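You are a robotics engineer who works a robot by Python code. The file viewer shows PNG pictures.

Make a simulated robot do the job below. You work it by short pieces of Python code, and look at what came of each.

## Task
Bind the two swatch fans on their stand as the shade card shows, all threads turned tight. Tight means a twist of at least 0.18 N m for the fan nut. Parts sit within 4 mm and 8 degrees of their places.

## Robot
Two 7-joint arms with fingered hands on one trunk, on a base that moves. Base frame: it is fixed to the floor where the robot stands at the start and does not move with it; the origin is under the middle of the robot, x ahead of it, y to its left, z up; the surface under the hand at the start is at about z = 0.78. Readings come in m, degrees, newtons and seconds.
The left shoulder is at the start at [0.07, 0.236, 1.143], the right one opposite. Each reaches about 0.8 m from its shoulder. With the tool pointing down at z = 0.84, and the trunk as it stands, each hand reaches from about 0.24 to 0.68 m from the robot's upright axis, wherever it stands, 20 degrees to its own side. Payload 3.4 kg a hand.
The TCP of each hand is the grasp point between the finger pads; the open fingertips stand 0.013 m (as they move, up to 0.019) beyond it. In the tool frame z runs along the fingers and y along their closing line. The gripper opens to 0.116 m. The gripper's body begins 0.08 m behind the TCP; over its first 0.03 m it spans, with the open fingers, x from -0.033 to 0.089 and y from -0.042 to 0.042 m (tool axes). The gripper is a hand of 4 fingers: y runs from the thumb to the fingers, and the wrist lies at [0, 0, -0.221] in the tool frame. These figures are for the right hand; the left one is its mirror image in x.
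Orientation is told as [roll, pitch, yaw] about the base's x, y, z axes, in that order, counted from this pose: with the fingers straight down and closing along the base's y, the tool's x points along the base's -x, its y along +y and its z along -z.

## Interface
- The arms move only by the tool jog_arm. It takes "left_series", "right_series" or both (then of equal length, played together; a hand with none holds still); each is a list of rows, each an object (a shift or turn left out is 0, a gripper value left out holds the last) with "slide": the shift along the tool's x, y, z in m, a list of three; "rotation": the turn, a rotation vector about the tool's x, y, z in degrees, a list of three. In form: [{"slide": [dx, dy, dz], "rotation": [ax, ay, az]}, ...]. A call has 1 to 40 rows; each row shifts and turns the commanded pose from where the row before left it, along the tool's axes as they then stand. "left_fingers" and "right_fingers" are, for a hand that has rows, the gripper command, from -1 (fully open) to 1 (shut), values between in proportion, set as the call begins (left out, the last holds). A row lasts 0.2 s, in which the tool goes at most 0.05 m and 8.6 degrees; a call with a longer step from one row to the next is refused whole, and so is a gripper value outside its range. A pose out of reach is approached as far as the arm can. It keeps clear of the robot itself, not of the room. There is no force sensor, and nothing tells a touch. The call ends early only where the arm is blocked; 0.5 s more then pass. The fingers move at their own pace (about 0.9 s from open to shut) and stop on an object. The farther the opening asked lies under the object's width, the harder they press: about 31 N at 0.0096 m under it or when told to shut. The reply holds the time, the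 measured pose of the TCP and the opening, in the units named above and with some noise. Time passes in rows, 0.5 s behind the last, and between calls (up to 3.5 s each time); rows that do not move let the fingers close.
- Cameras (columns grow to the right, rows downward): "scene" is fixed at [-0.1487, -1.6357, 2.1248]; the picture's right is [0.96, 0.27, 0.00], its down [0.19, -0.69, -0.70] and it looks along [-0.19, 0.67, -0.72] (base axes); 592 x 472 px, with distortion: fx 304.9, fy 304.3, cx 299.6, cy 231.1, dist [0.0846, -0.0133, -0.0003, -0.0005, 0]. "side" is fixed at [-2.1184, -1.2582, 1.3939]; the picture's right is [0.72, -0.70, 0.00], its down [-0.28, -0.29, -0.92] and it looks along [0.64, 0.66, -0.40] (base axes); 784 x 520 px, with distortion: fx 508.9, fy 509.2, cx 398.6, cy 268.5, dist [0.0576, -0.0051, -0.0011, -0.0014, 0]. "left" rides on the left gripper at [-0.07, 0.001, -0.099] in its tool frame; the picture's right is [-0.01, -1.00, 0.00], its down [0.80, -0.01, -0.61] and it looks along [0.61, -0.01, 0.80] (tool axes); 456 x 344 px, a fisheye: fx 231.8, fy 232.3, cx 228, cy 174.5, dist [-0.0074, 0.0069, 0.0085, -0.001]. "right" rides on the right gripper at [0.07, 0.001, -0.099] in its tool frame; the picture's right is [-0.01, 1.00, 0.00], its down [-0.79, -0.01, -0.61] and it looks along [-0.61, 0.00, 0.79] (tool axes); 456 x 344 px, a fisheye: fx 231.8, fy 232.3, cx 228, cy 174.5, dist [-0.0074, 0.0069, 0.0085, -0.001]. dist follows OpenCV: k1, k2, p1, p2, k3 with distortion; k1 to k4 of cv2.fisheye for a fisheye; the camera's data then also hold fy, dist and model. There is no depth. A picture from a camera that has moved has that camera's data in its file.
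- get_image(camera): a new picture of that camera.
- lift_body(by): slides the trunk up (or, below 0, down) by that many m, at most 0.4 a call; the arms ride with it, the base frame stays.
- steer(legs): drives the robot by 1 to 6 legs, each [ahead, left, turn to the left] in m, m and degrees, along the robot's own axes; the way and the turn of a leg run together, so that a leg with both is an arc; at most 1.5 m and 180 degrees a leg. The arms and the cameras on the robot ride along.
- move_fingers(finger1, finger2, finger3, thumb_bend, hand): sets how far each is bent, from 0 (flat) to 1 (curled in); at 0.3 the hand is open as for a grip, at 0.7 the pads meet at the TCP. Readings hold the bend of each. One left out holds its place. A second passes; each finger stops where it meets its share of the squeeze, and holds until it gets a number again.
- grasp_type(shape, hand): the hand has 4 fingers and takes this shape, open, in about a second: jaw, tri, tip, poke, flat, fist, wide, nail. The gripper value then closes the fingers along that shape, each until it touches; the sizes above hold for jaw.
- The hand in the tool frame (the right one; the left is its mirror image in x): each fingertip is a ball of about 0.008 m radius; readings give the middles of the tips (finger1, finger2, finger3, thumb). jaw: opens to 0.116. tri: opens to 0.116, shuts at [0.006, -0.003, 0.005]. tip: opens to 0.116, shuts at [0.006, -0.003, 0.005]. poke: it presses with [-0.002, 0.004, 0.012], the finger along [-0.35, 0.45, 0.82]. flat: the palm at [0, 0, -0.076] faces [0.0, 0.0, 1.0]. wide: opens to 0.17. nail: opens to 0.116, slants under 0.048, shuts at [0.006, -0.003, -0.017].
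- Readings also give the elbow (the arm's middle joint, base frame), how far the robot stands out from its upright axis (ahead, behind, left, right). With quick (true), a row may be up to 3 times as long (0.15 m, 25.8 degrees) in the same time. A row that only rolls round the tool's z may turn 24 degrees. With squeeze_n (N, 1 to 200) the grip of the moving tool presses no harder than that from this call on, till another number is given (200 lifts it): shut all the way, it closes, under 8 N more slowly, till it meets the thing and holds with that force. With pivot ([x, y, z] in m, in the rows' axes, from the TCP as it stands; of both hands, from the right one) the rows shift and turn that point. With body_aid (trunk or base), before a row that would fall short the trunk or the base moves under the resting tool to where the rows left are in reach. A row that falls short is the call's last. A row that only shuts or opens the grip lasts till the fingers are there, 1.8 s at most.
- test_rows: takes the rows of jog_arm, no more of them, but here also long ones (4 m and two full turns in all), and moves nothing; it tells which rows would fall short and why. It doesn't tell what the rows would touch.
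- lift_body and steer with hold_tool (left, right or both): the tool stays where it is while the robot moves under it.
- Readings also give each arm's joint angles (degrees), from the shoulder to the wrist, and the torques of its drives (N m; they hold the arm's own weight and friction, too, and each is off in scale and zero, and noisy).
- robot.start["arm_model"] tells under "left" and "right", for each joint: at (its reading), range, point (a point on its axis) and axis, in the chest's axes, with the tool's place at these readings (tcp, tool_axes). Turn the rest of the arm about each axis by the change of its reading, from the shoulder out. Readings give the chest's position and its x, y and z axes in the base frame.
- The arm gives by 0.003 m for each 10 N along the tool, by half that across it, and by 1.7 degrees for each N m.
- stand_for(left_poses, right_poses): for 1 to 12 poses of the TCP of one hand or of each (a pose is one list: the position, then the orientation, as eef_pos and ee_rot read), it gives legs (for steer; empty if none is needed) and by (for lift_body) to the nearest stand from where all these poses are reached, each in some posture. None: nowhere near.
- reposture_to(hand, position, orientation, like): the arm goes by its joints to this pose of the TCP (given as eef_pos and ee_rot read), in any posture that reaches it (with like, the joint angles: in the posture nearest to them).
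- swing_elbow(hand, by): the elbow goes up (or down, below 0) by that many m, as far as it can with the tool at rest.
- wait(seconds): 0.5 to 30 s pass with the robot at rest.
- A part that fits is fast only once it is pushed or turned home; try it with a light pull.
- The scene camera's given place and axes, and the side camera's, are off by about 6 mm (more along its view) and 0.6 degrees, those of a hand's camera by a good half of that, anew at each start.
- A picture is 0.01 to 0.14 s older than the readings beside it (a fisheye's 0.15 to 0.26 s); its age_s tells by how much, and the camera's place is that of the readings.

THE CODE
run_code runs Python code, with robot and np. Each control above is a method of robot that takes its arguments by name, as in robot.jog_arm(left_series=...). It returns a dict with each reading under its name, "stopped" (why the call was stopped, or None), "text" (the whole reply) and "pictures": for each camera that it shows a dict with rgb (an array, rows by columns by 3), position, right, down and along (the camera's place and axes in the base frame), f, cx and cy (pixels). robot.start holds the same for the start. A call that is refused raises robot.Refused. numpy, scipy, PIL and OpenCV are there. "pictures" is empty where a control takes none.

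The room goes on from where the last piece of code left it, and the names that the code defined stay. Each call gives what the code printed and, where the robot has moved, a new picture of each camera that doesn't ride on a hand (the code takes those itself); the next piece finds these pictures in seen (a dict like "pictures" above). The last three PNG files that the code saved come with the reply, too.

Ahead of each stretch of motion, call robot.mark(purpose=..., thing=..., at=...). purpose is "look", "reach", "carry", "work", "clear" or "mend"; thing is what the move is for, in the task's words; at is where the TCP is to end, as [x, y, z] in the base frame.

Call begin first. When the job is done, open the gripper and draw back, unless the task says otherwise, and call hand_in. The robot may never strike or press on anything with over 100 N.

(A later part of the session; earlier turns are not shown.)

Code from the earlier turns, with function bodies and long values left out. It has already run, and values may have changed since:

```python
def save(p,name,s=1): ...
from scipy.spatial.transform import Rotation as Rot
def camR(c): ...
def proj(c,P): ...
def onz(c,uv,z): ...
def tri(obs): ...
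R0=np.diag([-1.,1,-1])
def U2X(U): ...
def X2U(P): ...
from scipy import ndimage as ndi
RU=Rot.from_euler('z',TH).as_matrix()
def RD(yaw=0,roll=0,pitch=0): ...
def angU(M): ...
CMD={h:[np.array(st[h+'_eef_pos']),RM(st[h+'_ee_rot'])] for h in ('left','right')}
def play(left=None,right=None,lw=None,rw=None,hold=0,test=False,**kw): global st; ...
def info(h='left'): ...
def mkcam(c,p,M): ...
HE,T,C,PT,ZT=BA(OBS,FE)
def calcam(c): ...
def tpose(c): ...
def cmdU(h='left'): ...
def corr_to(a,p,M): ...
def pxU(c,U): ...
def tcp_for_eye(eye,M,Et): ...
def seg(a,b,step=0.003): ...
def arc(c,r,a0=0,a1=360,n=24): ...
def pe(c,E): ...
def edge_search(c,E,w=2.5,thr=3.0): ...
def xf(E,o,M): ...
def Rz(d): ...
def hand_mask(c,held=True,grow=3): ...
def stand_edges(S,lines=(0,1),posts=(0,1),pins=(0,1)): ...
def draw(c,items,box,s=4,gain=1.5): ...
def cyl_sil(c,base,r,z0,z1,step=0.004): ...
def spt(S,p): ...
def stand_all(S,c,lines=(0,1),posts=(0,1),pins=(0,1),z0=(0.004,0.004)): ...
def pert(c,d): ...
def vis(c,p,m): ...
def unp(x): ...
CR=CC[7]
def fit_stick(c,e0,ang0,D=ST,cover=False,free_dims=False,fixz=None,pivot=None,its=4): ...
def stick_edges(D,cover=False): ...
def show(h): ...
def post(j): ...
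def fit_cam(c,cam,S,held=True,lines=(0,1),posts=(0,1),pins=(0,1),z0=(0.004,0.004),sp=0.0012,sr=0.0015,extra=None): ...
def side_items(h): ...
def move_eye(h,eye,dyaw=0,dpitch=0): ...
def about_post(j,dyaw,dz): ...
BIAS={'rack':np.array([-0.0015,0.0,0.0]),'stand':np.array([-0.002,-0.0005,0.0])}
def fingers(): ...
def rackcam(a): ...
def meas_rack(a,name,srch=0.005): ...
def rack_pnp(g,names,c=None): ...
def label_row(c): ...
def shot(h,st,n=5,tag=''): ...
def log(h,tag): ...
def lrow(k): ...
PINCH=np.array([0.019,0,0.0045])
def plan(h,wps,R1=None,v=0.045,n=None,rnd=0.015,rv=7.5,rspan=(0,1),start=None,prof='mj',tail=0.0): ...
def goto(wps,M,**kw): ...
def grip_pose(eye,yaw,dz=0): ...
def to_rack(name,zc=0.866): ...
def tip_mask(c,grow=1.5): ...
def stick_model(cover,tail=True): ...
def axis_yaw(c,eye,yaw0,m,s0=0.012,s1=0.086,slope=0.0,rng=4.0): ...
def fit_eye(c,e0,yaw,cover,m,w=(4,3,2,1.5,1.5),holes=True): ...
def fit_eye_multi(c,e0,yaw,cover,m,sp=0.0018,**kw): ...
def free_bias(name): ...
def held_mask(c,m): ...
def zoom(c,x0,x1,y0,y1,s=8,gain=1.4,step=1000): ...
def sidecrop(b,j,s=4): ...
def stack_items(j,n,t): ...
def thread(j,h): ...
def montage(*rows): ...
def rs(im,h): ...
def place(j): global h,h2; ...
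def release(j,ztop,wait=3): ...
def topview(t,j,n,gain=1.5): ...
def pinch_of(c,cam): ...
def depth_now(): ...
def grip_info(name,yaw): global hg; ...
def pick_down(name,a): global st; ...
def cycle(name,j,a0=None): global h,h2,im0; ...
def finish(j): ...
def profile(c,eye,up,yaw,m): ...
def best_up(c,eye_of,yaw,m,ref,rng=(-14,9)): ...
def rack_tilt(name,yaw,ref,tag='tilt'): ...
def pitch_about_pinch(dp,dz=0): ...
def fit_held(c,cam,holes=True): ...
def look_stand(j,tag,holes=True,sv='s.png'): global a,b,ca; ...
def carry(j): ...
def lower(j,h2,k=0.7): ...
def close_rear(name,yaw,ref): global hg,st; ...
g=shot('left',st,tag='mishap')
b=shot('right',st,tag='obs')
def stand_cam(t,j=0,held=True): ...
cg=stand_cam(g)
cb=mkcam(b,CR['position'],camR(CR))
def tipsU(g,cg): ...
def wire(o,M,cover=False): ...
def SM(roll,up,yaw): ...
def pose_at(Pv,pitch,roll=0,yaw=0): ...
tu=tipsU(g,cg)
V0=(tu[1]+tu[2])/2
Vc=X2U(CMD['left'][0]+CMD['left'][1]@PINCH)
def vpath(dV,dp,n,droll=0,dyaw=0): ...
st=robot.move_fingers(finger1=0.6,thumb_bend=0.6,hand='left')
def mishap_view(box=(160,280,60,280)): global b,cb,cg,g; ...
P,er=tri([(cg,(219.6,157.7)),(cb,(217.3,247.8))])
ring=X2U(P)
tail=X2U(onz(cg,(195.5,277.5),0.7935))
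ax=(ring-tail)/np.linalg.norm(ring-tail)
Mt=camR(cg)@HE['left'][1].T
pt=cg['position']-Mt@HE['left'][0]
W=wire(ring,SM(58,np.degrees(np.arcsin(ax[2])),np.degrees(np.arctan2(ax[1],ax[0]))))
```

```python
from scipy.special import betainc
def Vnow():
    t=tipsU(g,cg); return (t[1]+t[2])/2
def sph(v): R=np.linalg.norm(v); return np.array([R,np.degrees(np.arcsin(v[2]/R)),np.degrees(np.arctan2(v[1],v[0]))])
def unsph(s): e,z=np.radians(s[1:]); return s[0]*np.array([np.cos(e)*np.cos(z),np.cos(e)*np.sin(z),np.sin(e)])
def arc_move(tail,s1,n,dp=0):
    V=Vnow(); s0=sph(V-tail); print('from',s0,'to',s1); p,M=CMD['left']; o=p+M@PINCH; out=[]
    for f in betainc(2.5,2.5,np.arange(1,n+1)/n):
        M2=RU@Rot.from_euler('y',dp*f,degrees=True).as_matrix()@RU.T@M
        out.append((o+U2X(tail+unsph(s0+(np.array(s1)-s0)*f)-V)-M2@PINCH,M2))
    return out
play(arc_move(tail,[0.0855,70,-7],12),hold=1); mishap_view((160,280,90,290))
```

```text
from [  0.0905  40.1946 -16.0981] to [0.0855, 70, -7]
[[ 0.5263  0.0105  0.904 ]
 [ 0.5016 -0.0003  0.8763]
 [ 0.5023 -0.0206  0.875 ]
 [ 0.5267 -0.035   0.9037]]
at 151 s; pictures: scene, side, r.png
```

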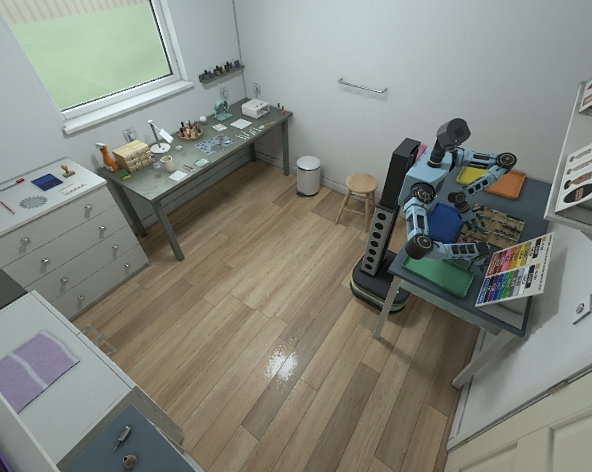

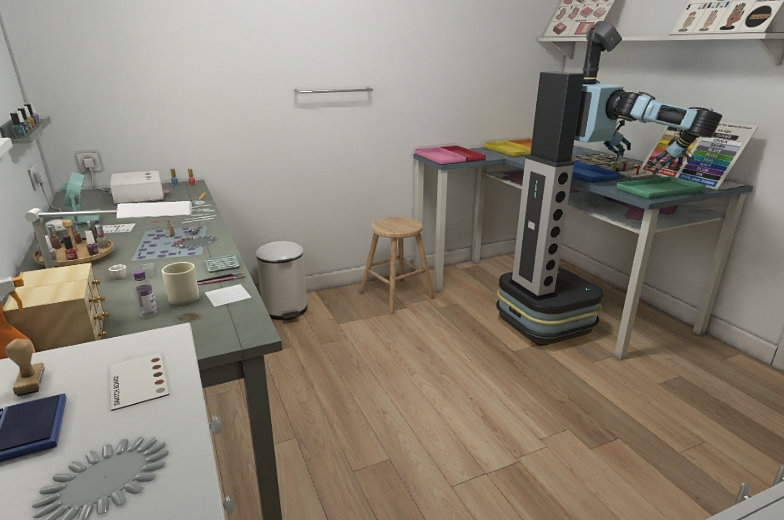

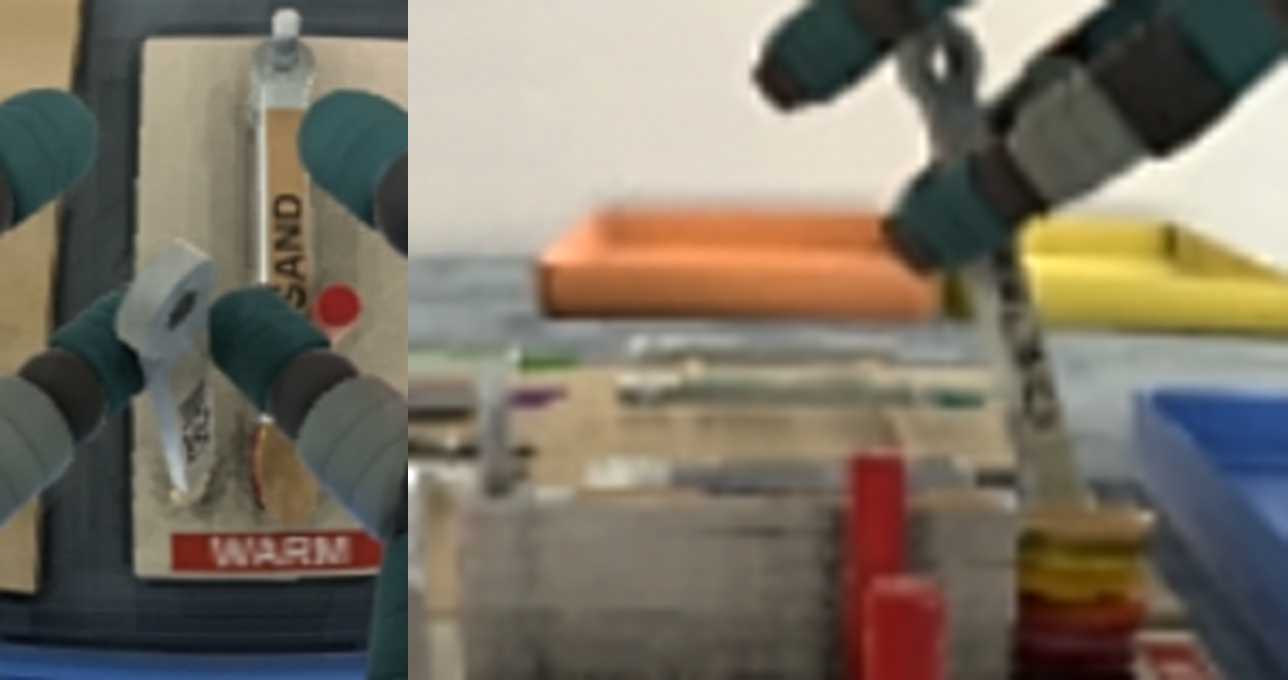

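```python
def loc(lr,rr,lt):
    global ring,tail,ax
    P,er=tri([(cg,lr),(cb,rr)]); ring=X2U(P); tail=X2U(onz(cg,lt,0.7935)); ax=(ring-tail)/np.linalg.norm(ring-tail)
    Mt=camR(cg)@HE['left'][1].T; pt=cg['position']-Mt@HE['left'][0]
    print(ring,er,tail,sph(ring-tail),'ring in tool',Mt.T@(U2X(ring)-pt)*1e3,'axis in tool',Mt.T@U2X(ax),'V',sph(Vnow()-tail))
loc((208.5,177.3),(251.2,266.7),(215,236))
play(vpath(-ax*0.016+[-0.001,0,0],0,8),hold=1); mishap_view((160,280,90,290))
```

```text
[ 0.5034 -0.0086  0.9013] [array([0.1, 1.1]), array([-0.4,  0.1])] [ 0.4697 -0.0061  0.7935] [ 0.113  72.5963 -4.2324] ring in tool [ -1.3341   3.3132 -10.911 ] axis in tool [-0.9188 -0.0167 -0.3944] V [ 0.0884 68.3924 -7.7992]
[[ 0.5193  0.0101  0.8878]
 [ 0.4945 -0.0008  0.8601]
 [ 0.4952 -0.0211  0.8588]
 [ 0.5196 -0.0354  0.8875]]
at 153 s; pictures: scene, side, r.png
```

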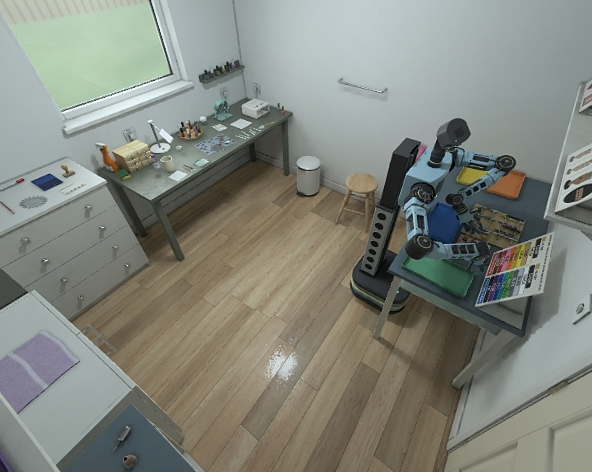

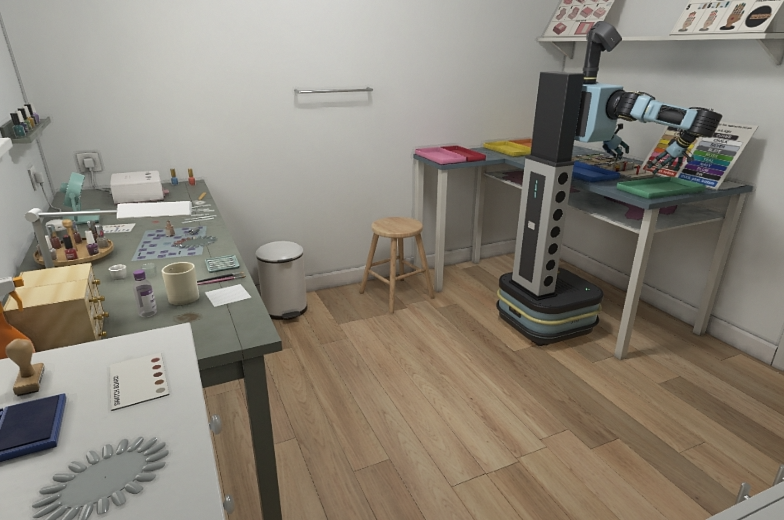

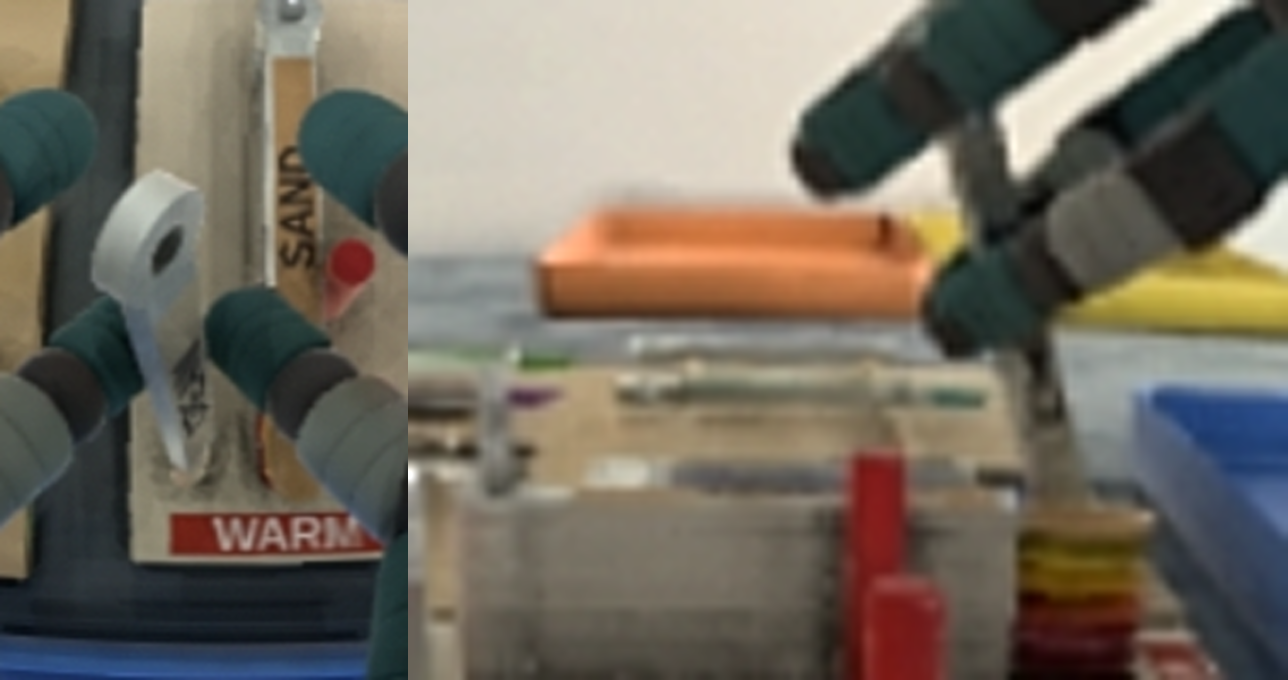

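```python
print(sph(Vnow()-tail))
play(arc_move(tail,[0.072,47,-12],12,dp=-11),hold=1); mishap_view((160,280,90,290))
```

```text
[  0.0708  68.779  -10.937 ]
from [  0.0708  68.779  -10.937 ] to [0.072, 47, -12]
[[ 0.536   0.0047  0.8796]
 [ 0.5172 -0.0061  0.8477]
 [ 0.518  -0.0264  0.8465]
 [ 0.5362 -0.0408  0.8794]]
at 156 s; pictures: scene, side, r.png
```

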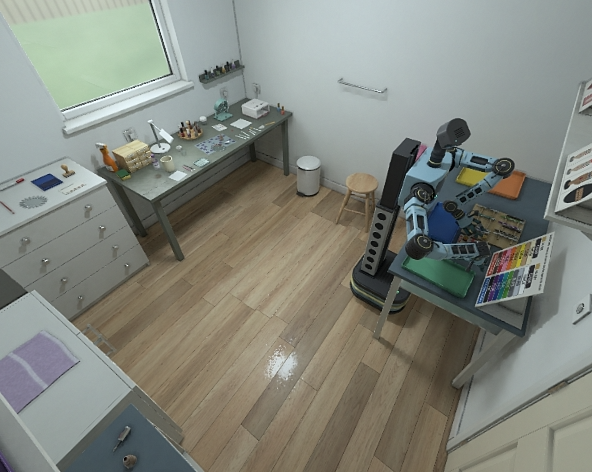

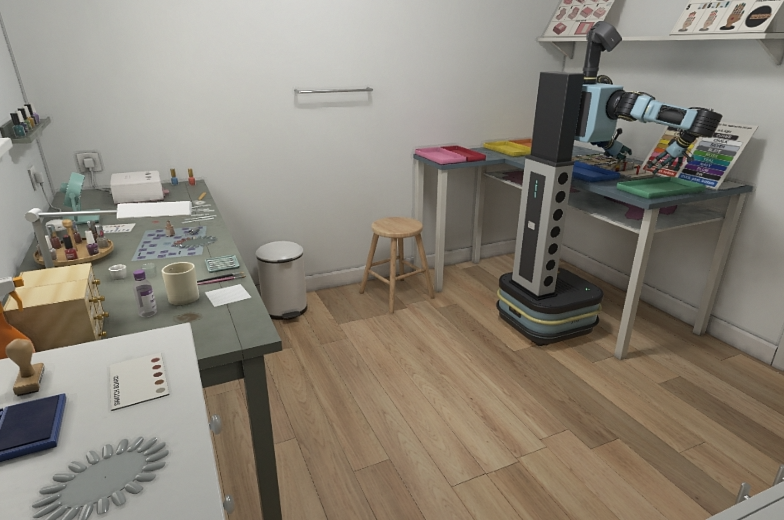

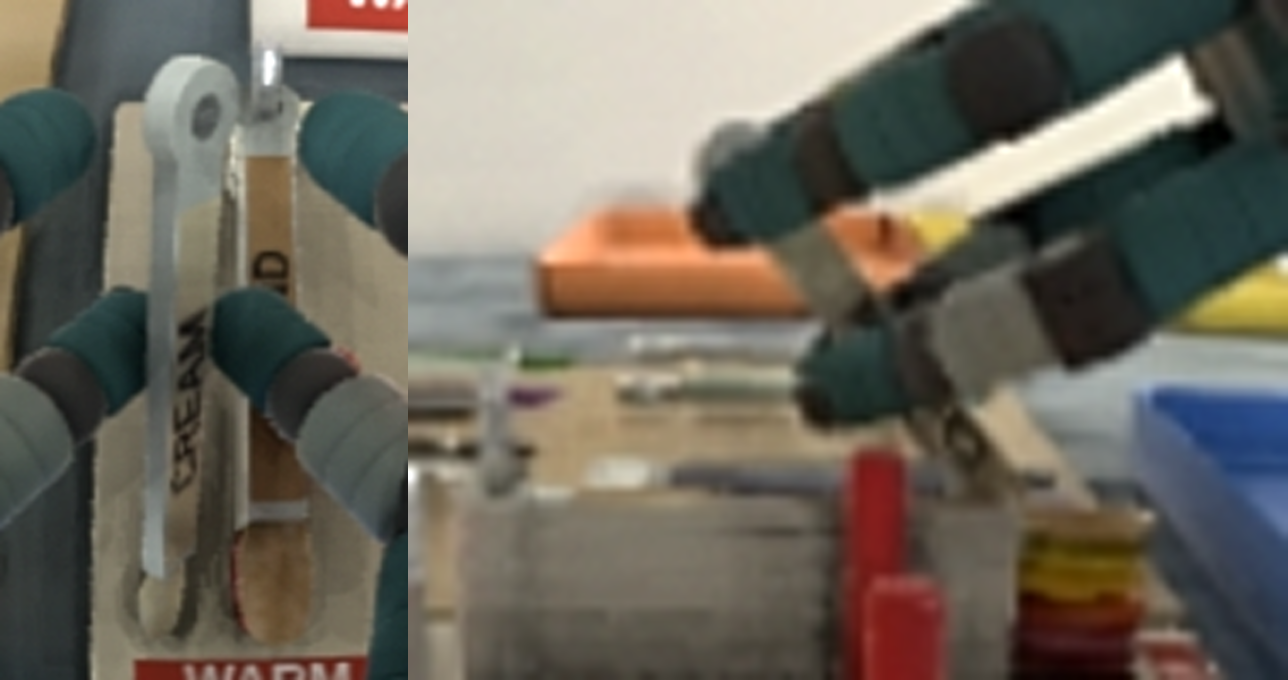

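```python
loc((216.2,122.1),(226.4,253.5),(207,277))
W=wire(ring,SM(52,sph(ring-tail)[1],sph(ring-tail)[2]))
save(np.hstack([draw(g,[(proj(cg,U2X(W)),(0,255,0))],(170,260,100,290),3.5,1.8)[:660],np.ascontiguousarray(draw(b,[(proj(cb,U2X(W)),(0,255,0)),(proj(cb,U2X(tipsU(g,cg))),(255,0,0))],(205,285,200,266),10,1.8)[::-1])]),'r.png')
```

```text
[ 0.5382 -0.0177  0.8825] [array([0. , 1.8]), array([-0.5,  0.4])] [ 0.4652 -0.0079  0.7935] [ 0.1155 50.3836 -7.6503] ring in tool [-21.8991   0.0125   5.3083] axis in tool [-0.9817 -0.079   0.1732] V [ 0.0754 45.327  -9.0369]
at 156 s; pictures: r.png
```

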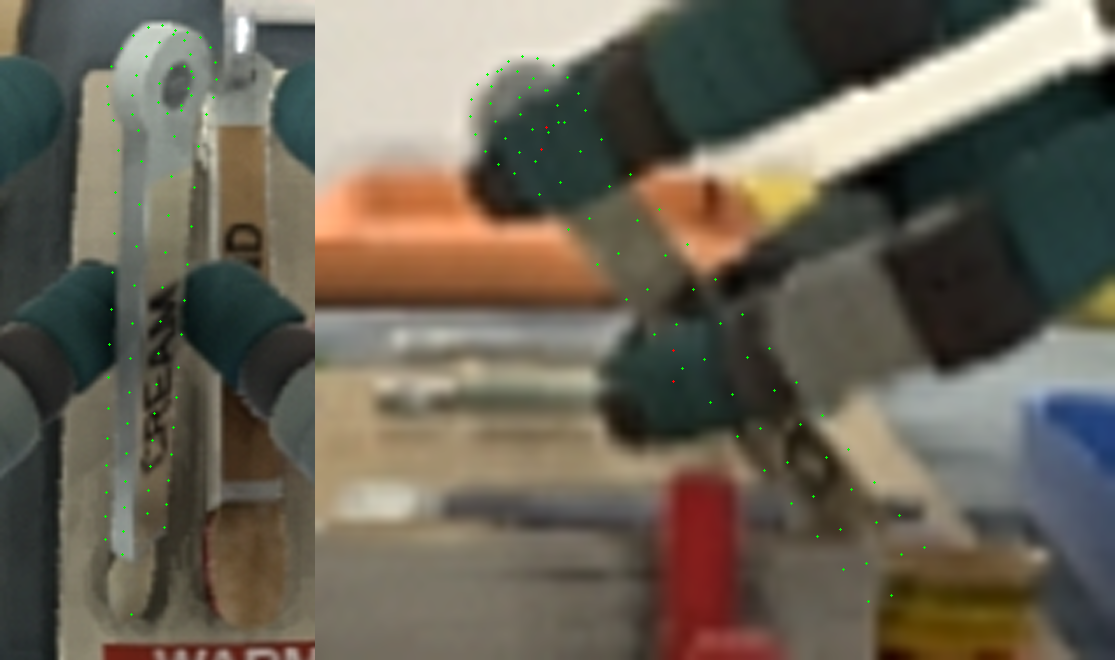

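```python
st=robot.move_fingers(finger1=0.705,thumb_bend=0.705,hand='left'); print(fingers())
st=robot.wait(seconds=0.6); print(fingers()); mishap_view((160,280,90,290))
```

```text
[[8.5, 4.3], [11.4, 4.0], [-8.9, 5.3], [-8.3, 5.5]]
[[7.9, 4.8], [11.4, 4.0], [-8.9, 5.3], [-7.6, 4.9]]
[[ 0.5366 -0.0098  0.8796]
 [ 0.5175 -0.0061  0.8474]
 [ 0.5184 -0.0264  0.8463]
 [ 0.5368 -0.0253  0.8799]]
at 158 s; pictures: scene, side, r.png
```

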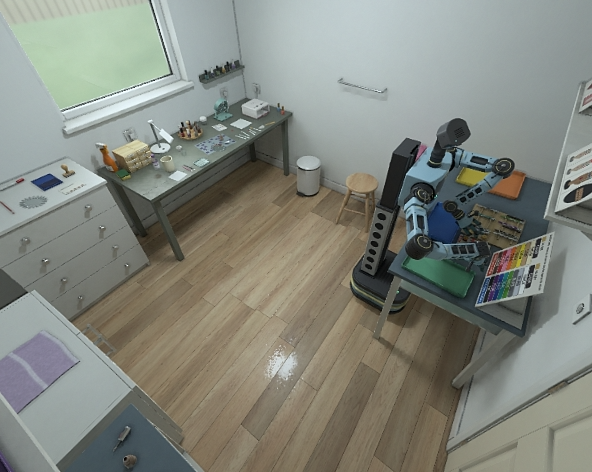

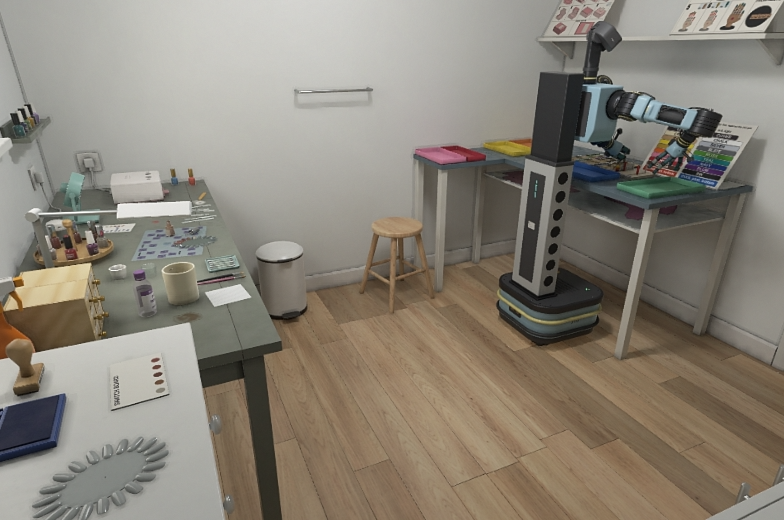

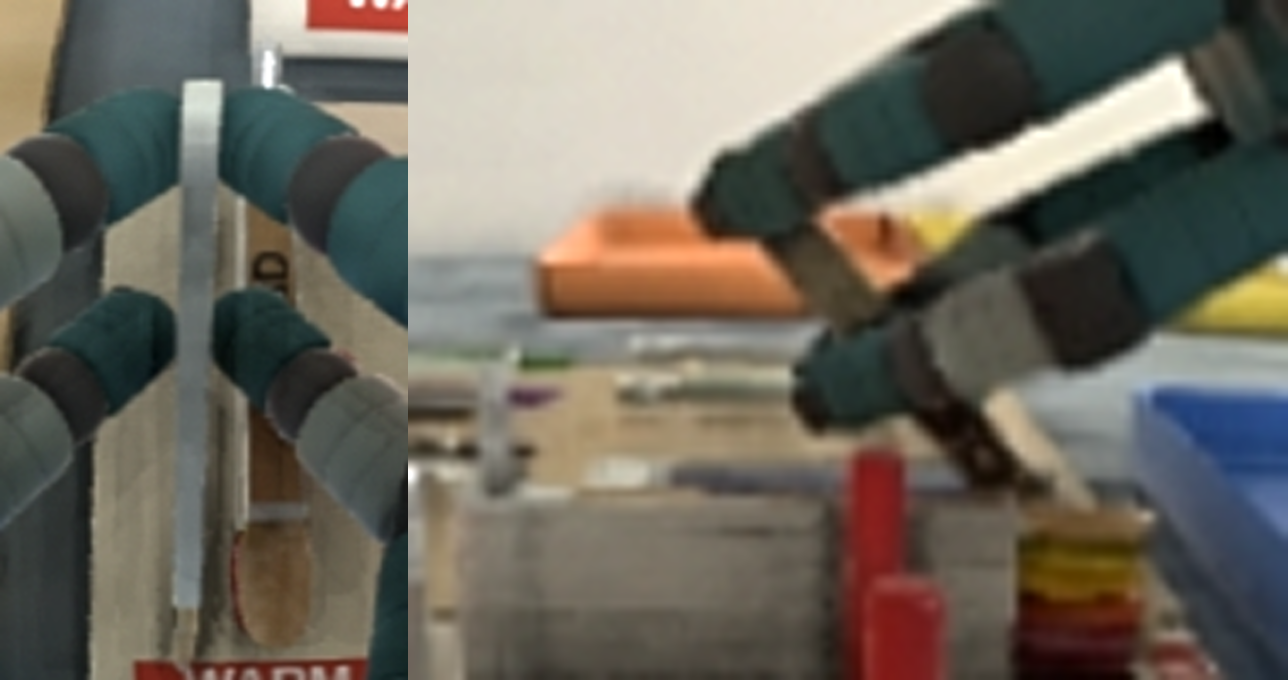

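```python
FRONT=np.array([-0.019,0,0.005])
def turn_about(pt,dV,M1,n,prof=(2.5,2.5)):
    p,M=CMD['left']; o=p+M@pt; rv=Rot.from_matrix(M1@M.T).as_rotvec(); out=[]
    for f in betainc(*prof,np.arange(1,n+1)/n):
        M2=Rot.from_rotvec(rv*f).as_matrix()@M; out.append((o+U2X(np.array(dV,float))*f-M2@pt,M2))
    return out
def Ru(roll=0,pitch=0,yaw=0): return RU@Rot.from_euler('xyz',[roll,pitch,yaw],degrees=True).as_matrix()@RU.T
st=robot.move_fingers(finger2=0.665,finger3=0.665,hand='left')
play(turn_about(FRONT,[0,0,0],Ru(pitch=14.5)@CMD['left'][1],6),hold=1); print(fingers()); mishap_view((160,280,90,290))
```

```text
[[8.4, 5.2], [14.1, 4.1], [-12.8, 4.8], [-9.5, 5.1]]
[[ 0.5369 -0.0101  0.88  ]
 [ 0.51   -0.0042  0.8537]
 [ 0.5101 -0.0311  0.8527]
 [ 0.5362 -0.028   0.8794]]
at 161 s; pictures: scene, side, r.png
```

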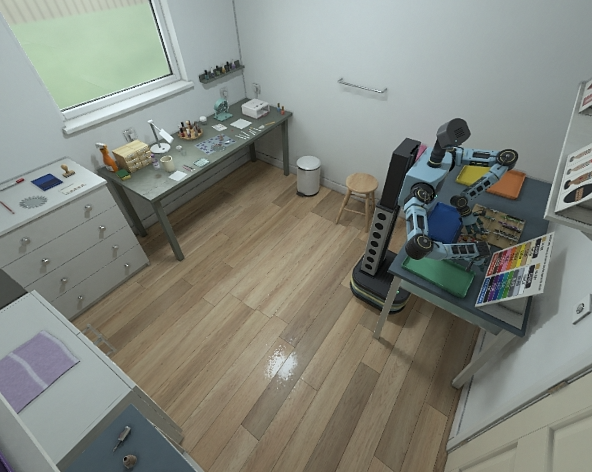

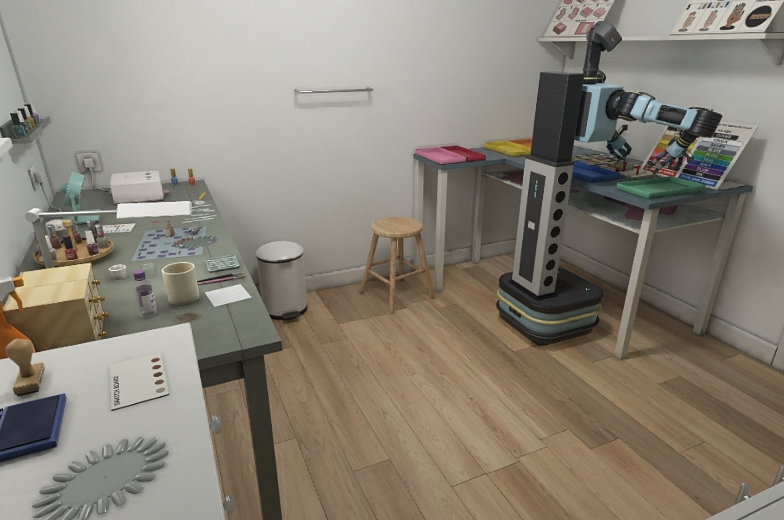

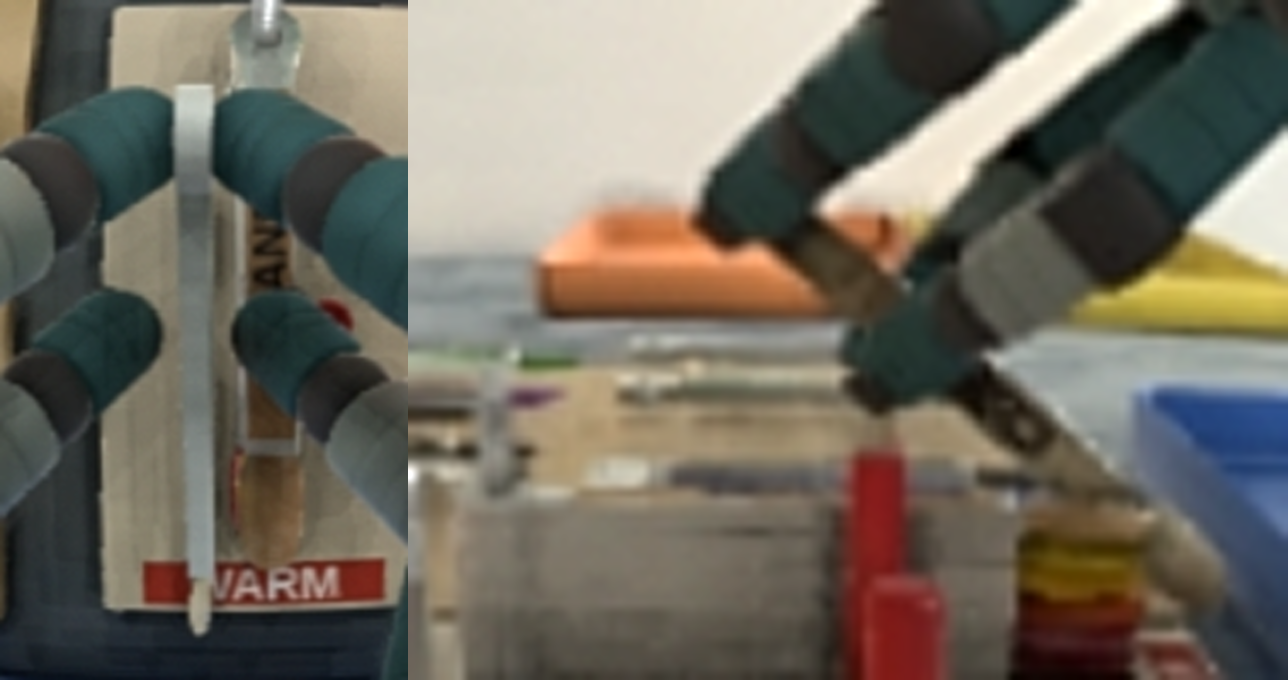

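```python
def rel_angle():
    "angle of the on-edge stick to the finger line, from the end of its body in the left picture"
    col=g['rgb'][235:285,216:221].astype(float).mean(1); f=col[:,2]-col[:,0]; i=np.argmin(np.gradient(ndi.gaussian_filter1d(f,0.7))[5:-3])+5; row=235+i
    k=mkcam(g,HE['left'][0],HE['left'][1]); best=None
    for an in np.arange(-15,20,0.2):
        d=np.array([np.cos(np.radians(an)),0,-np.sin(np.radians(an))]); n=np.array([d[2],0,-d[0]])
        r=proj(k,FRONT+0.09*d+0.0055*n)[1]
        if best is None or abs(r-row)<best[0]: best=(abs(r-row),an)
    return row,best[1]
print(rel_angle()); st=robot.wait(seconds=1.5); mishap_view((160,280,90,290)); print(rel_angle(),fingers())
```

```text
(np.int64(260), np.float64(7.59999999999992))
[[ 0.5369 -0.01    0.8799]
 [ 0.51   -0.0041  0.8536]
 [ 0.5101 -0.031   0.8527]
 [ 0.5362 -0.0279  0.8794]]
(np.int64(259), np.float64(6.7999999999999226)) [[8.4, 5.2], [14.1, 4.1], [-12.8, 4.8], [-9.5, 5.1]]
at 162 s; pictures: scene, side, r.png
```

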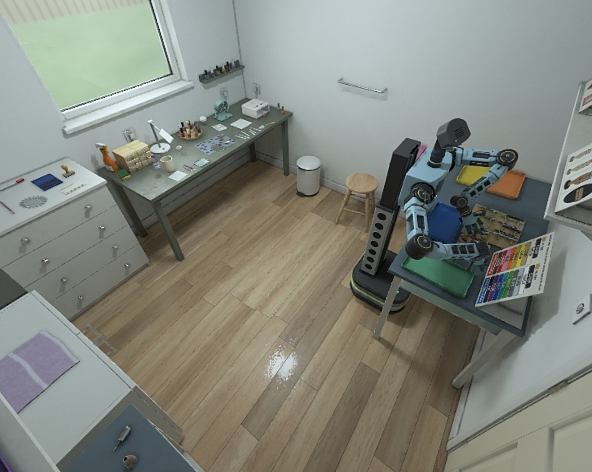

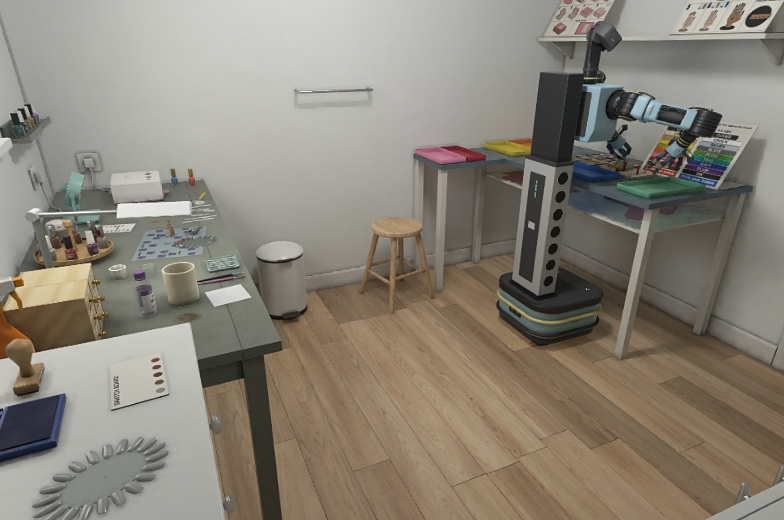

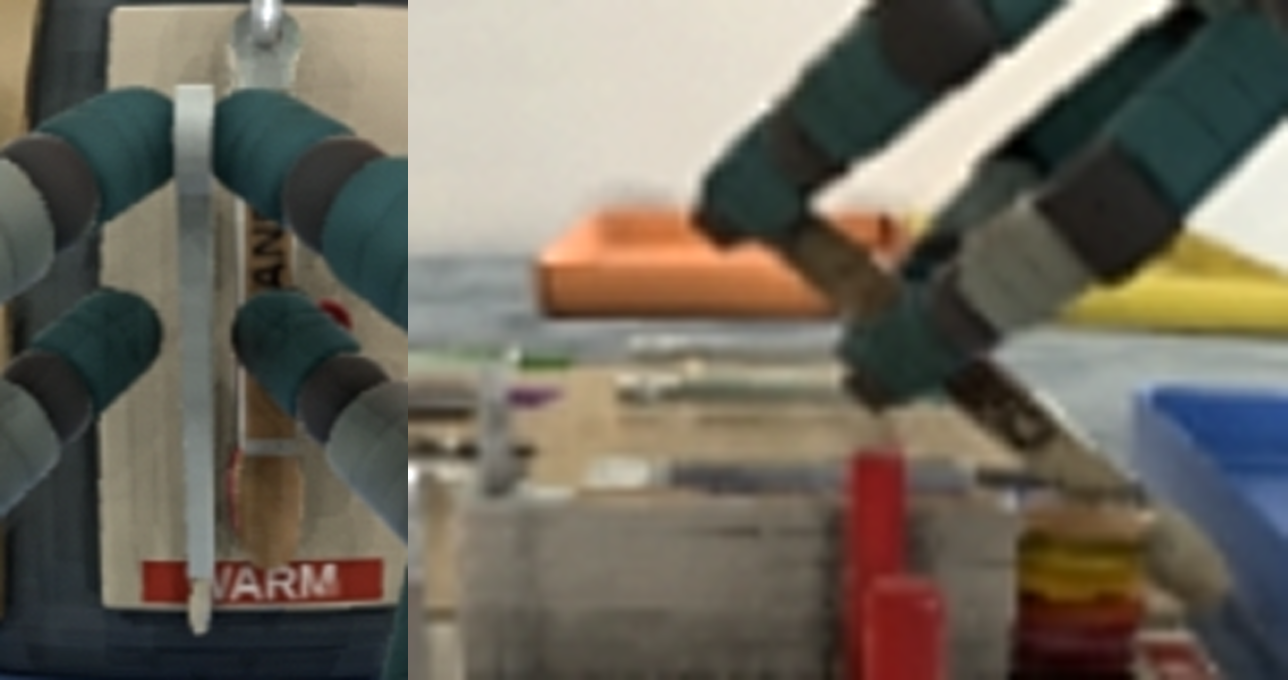

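```python
st=robot.move_fingers(finger2=0.684,finger3=0.684,hand='left'); print(fingers())
M1=RU@Rz(-1.4)@Rot.from_euler('yx',[-7,-35],degrees=True).as_matrix()@R0
p,M=CMD['left']; F0=X2U(p+M@FRONT); F1=np.array([0.5715,0.160,0.822])-BIAS['rack']; print(F0,F1)
robot.mark(purpose='mend',thing='CREAM swatch',at=list(map(float,U2X(F1)-M1@FRONT-[0,0,0.016])))
rv=Rot.from_matrix(M1@M.T).as_rotvec(); pl=[]; n=20
for i,f in enumerate(betainc(2.5,2.8,np.arange(1,n+1)/n)):
    M2=Rot.from_rotvec(rv*min(1,f*1.15)).as_matrix()@M; F=F0+(F1-F0)*[f,f,0]; F[2]=F0[2]+(F1[2]-F0[2])*f**2.2+0.012*np.sin(np.pi*f**0.6)
    pl.append((U2X(F)-M2@FRONT,M2))
d=np.array([np.cos(np.radians(7)),0,-np.sin(np.radians(7))])
print([tuple(X2U(q+m@(FRONT+0.113*d)).round(3)) for q,m in pl[::2]])
t_=play(pl,test=True)['text']; print(t_[:80])
if t_.startswith('every'):
    play(pl,hold=1); info(); print(fingers()); g=shot('left',st,tag='mishap'); b=shot('right',st,tag='obs')
    save(np.hstack([zoom(g,90,370,60,290,3,gain=1.6),np.ascontiguousarray(zoom(b,195,270,200,269,10,gain=1.8)[::-1])]),'r.png')
```

```text
[[8.5, 6.4], [11.0, 3.5], [-11.3, 4.6], [-8.7, 5.1]]
[ 0.54  -0.018  0.88 ] [0.5735 0.1595 0.822 ]
[(np.float64(0.452), np.float64(-0.017), np.float64(0.81)), (np.float64(0.451), np.float64(-0.01), np.float64(0.818)), (np.float64(0.45), np.float64(0.006), np.float64(0.829)), (np.float64(0.448), np.float64(0.03), np.float64(0.839)), (np.float64(0.448), np.float64(0.061), np.float64(0.845)), (np.float64(0.45), np.float64(0.093), np.float64(0.846)), (np.float64(0.454), np.float64(0.123), np.float64(0.843)), (np.float64(0.457), np.float64(0.146), np.float64(0.835)), (np.float64(0.46), np.float64(0.158), np.float64(0.826)), (np.float64(0.46), np.float64(0.162), np.float64(0.822))]
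every row is in reach
left fingertips at the last pose, as now bent (base frame)
t 168.0 left U [0.5525 0.1609 0.8249] ang [-34.8  -5.4   2.7] err mm [-1.6 -0.5  0.7] w 0.0013 bend [0.7, 0.68, 0.68, 0.7]
[[7.4, 5.5], [11.0, 3.5], [-11.3, 4.6], [-8.7, 5.1]]
at 168 s; pictures: scene, side, r.png
```

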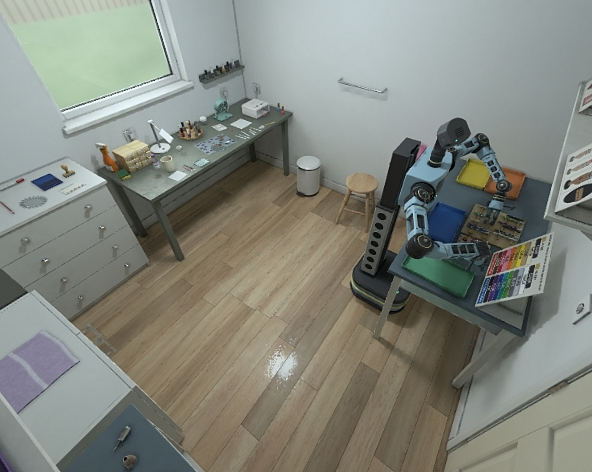

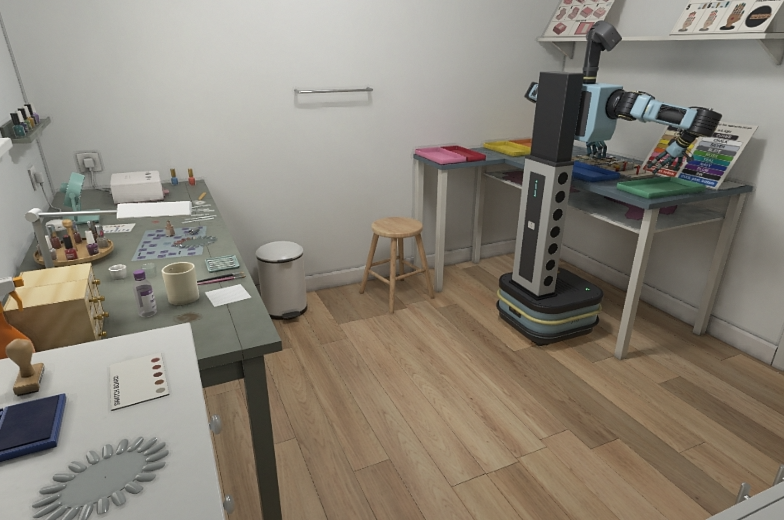

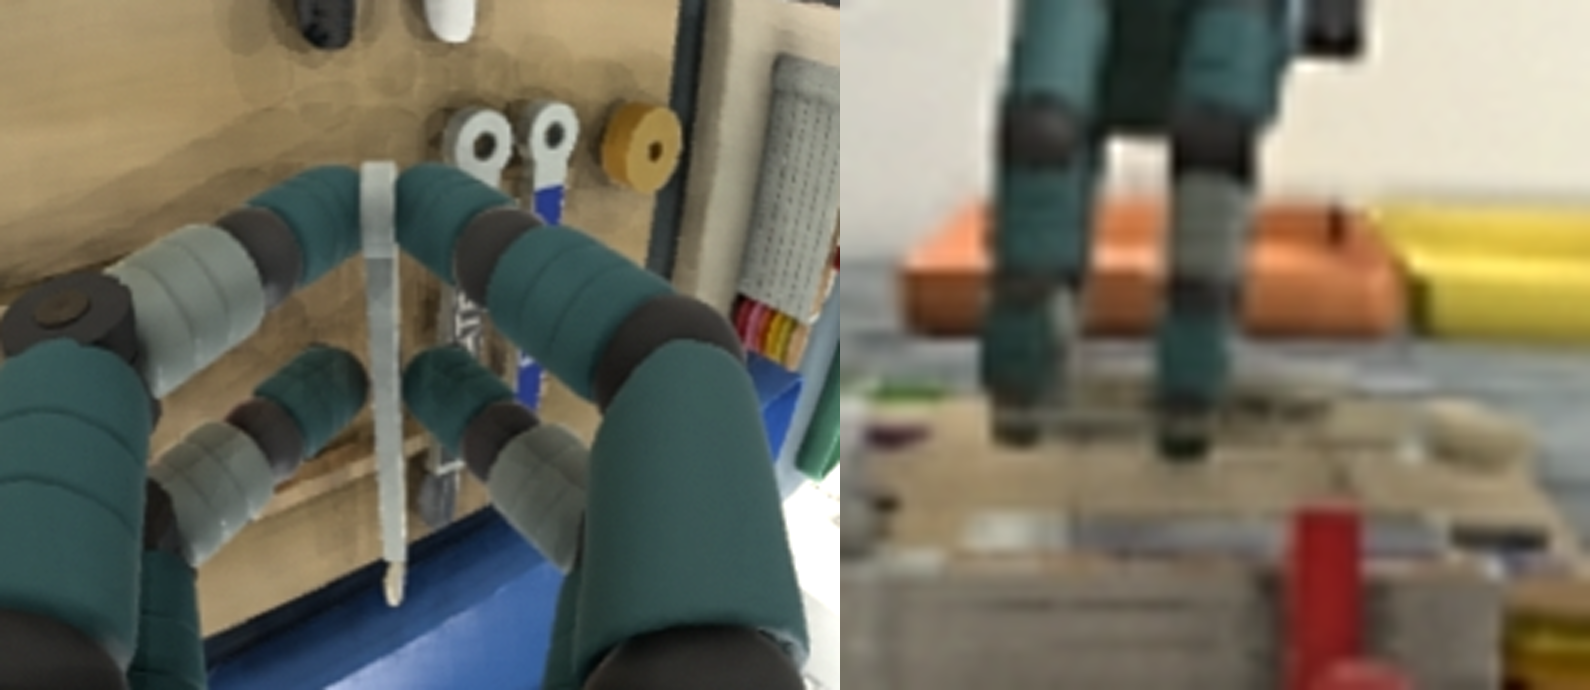

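```python
st=robot.move_fingers(finger2=0.70,finger3=0.70,hand='left'); print(fingers())
g=shot('left',st,tag='mishap'); b=shot('right',st,tag='obs'); k=mkcam(g,HE['left'][0],HE['left'][1]); it=[]
for an in (-10,-5,0,5):
    d=np.array([np.cos(np.radians(an)),0,-np.sin(np.radians(an))]); n=np.array([d[2],0,-d[0]])
    print(an,proj(k,FRONT+0.09*d+0.0055*n),proj(k,FRONT+0.113*d))
save(np.hstack([zoom(g,190,250,100,275,4,gain=1.6,step=5),np.ascontiguousarray(zoom(b,200,270,200,270,10,gain=1.8)[::-1])]),'r.png')
cg=calcam(g); print(tipsU(g,cg))
```

```text
[[8.1, 3.9], [9.6, 5.7], [-8.5, 6.0], [-9.4, 4.7]]
-10 [219.5119 230.3076] [220.2364 237.321 ]
-5 [219.2485 238.9037] [219.9858 247.415 ]
0 [218.9595 247.4162] [219.7112 257.5037]
5 [218.6419 255.8324] [219.4095 267.5872]
[[0.5733 0.1659 0.819 ]
 [0.5353 0.1643 0.8131]
 [0.5353 0.1493 0.8232]
 [0.5709 0.151  0.8281]]
at 169 s; pictures: scene, side, r.png
```

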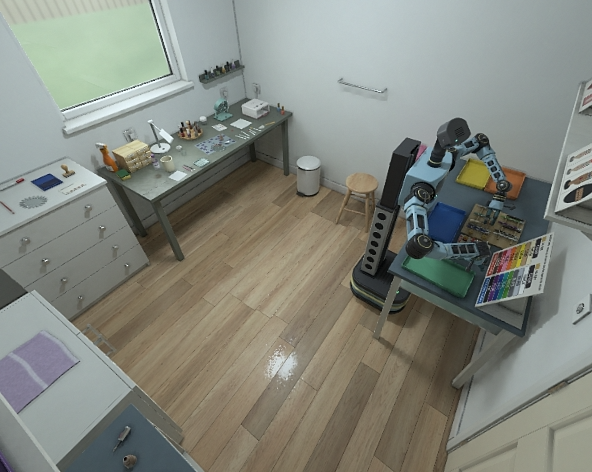

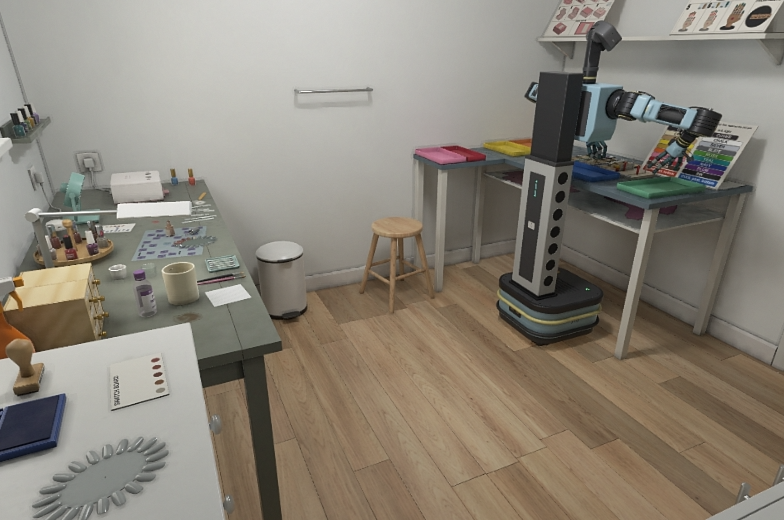

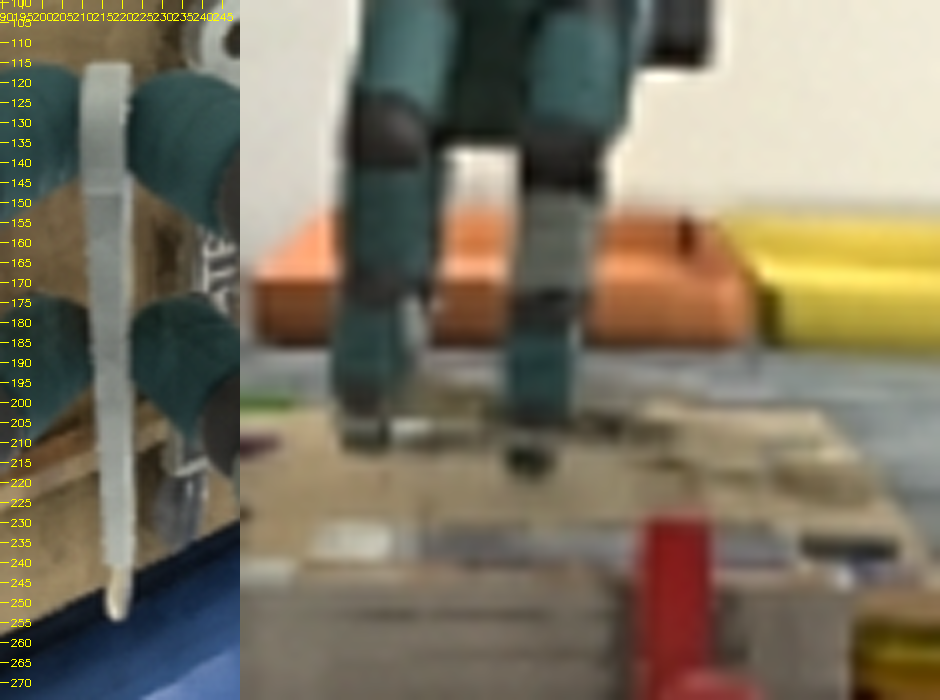

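```python
M1=RU@Rz(-1.4)@Rot.from_euler('yx',[1,-35],degrees=True).as_matrix()@R0
tu=tipsU(g,cg); Fm=(tu[0]+tu[3])/2; print(Fm)
play(turn_about(FRONT,[0.5715-Fm[0],0.160-Fm[1],0.8003-Fm[2]],M1,8),hold=1); info(); print(fingers())
g=shot('left',st,tag='mishap'); i1=zoom(g,150,300,90,280,3,gain=1.6); print(tipsU(g,calcam(g)))
st=robot.move_fingers(finger3=0.655,thumb_bend=0.655,hand='left'); print(fingers())
g=shot('left',st,tag='mishap'); save(np.hstack([i1,zoom(g,150,300,90,280,3,gain=1.6)]),'r.png')
```

```text
[0.5721 0.1584 0.8236]
t 171.3 left U [0.5543 0.1638 0.8036] ang [-34.9   0.8  -1.8] err mm [ 0.3 -0.8  0.5] w 0.002 bend [0.7, 0.7, 0.69, 0.69]
[[9.5, 3.6], [8.3, 5.0], [-9.4, 4.9], [-7.8, 2.5]]
[[0.5733 0.1694 0.7954]
 [0.5357 0.1688 0.7954]
 [0.5356 0.1543 0.8056]
 [0.5724 0.1558 0.8062]]
[[5.9, 4.6], [7.2, 4.1], [-17.2, 5.6], [-14.5, 2.3]]
at 172 s; pictures: scene, side, r.png
```

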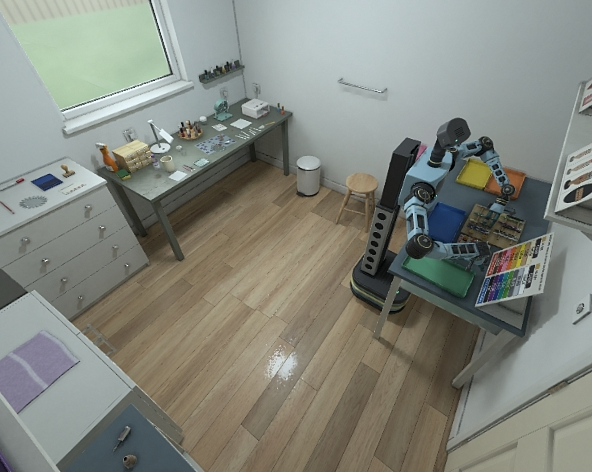

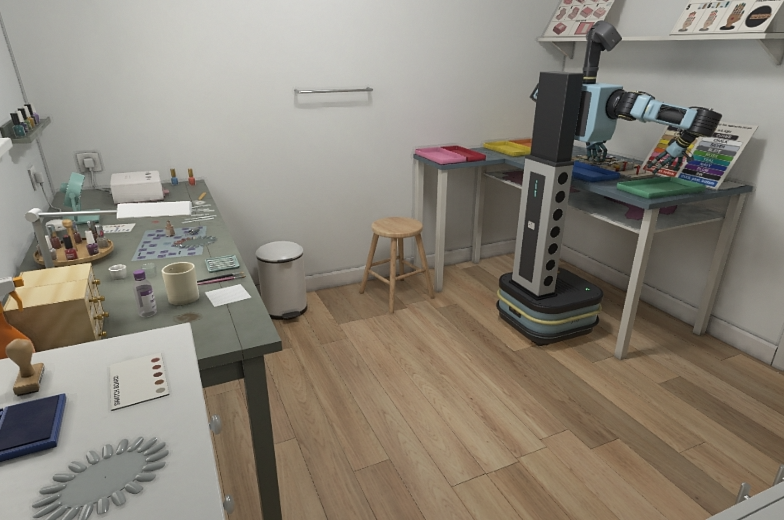

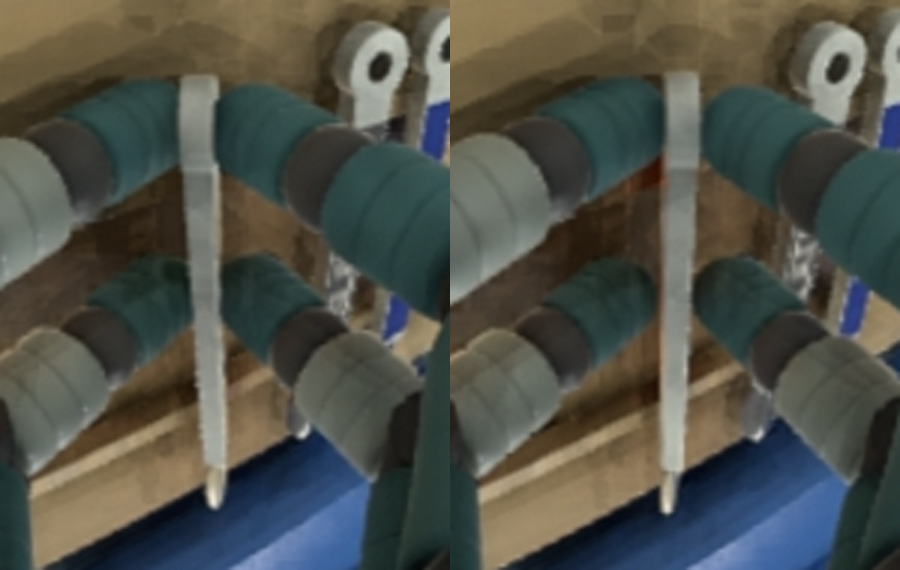

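```python
goto([cmdU()+[0,0.003,0.001],cmdU()+[0,0.013,0.002]],CMD['left'][1],n=6,rnd=0.002,hold=1); info(); print(fingers())
g=shot('left',st,tag='mishap'); save(zoom(g,120,330,80,280,3,gain=1.6),'r.png')
```

```text
t 174.3 left U [0.5524 0.1788 0.8057] ang [-34.8   0.8  -1.8] err mm [-1.7  1.3  0.6] w 0.0074 bend [0.7, 0.7, 0.65, 0.65]
[[8.5, 5.0], [7.2, 4.1], [-13.5, 4.5], [-13.6, 3.6]]
at 174 s; pictures: scene, side, r.png
```

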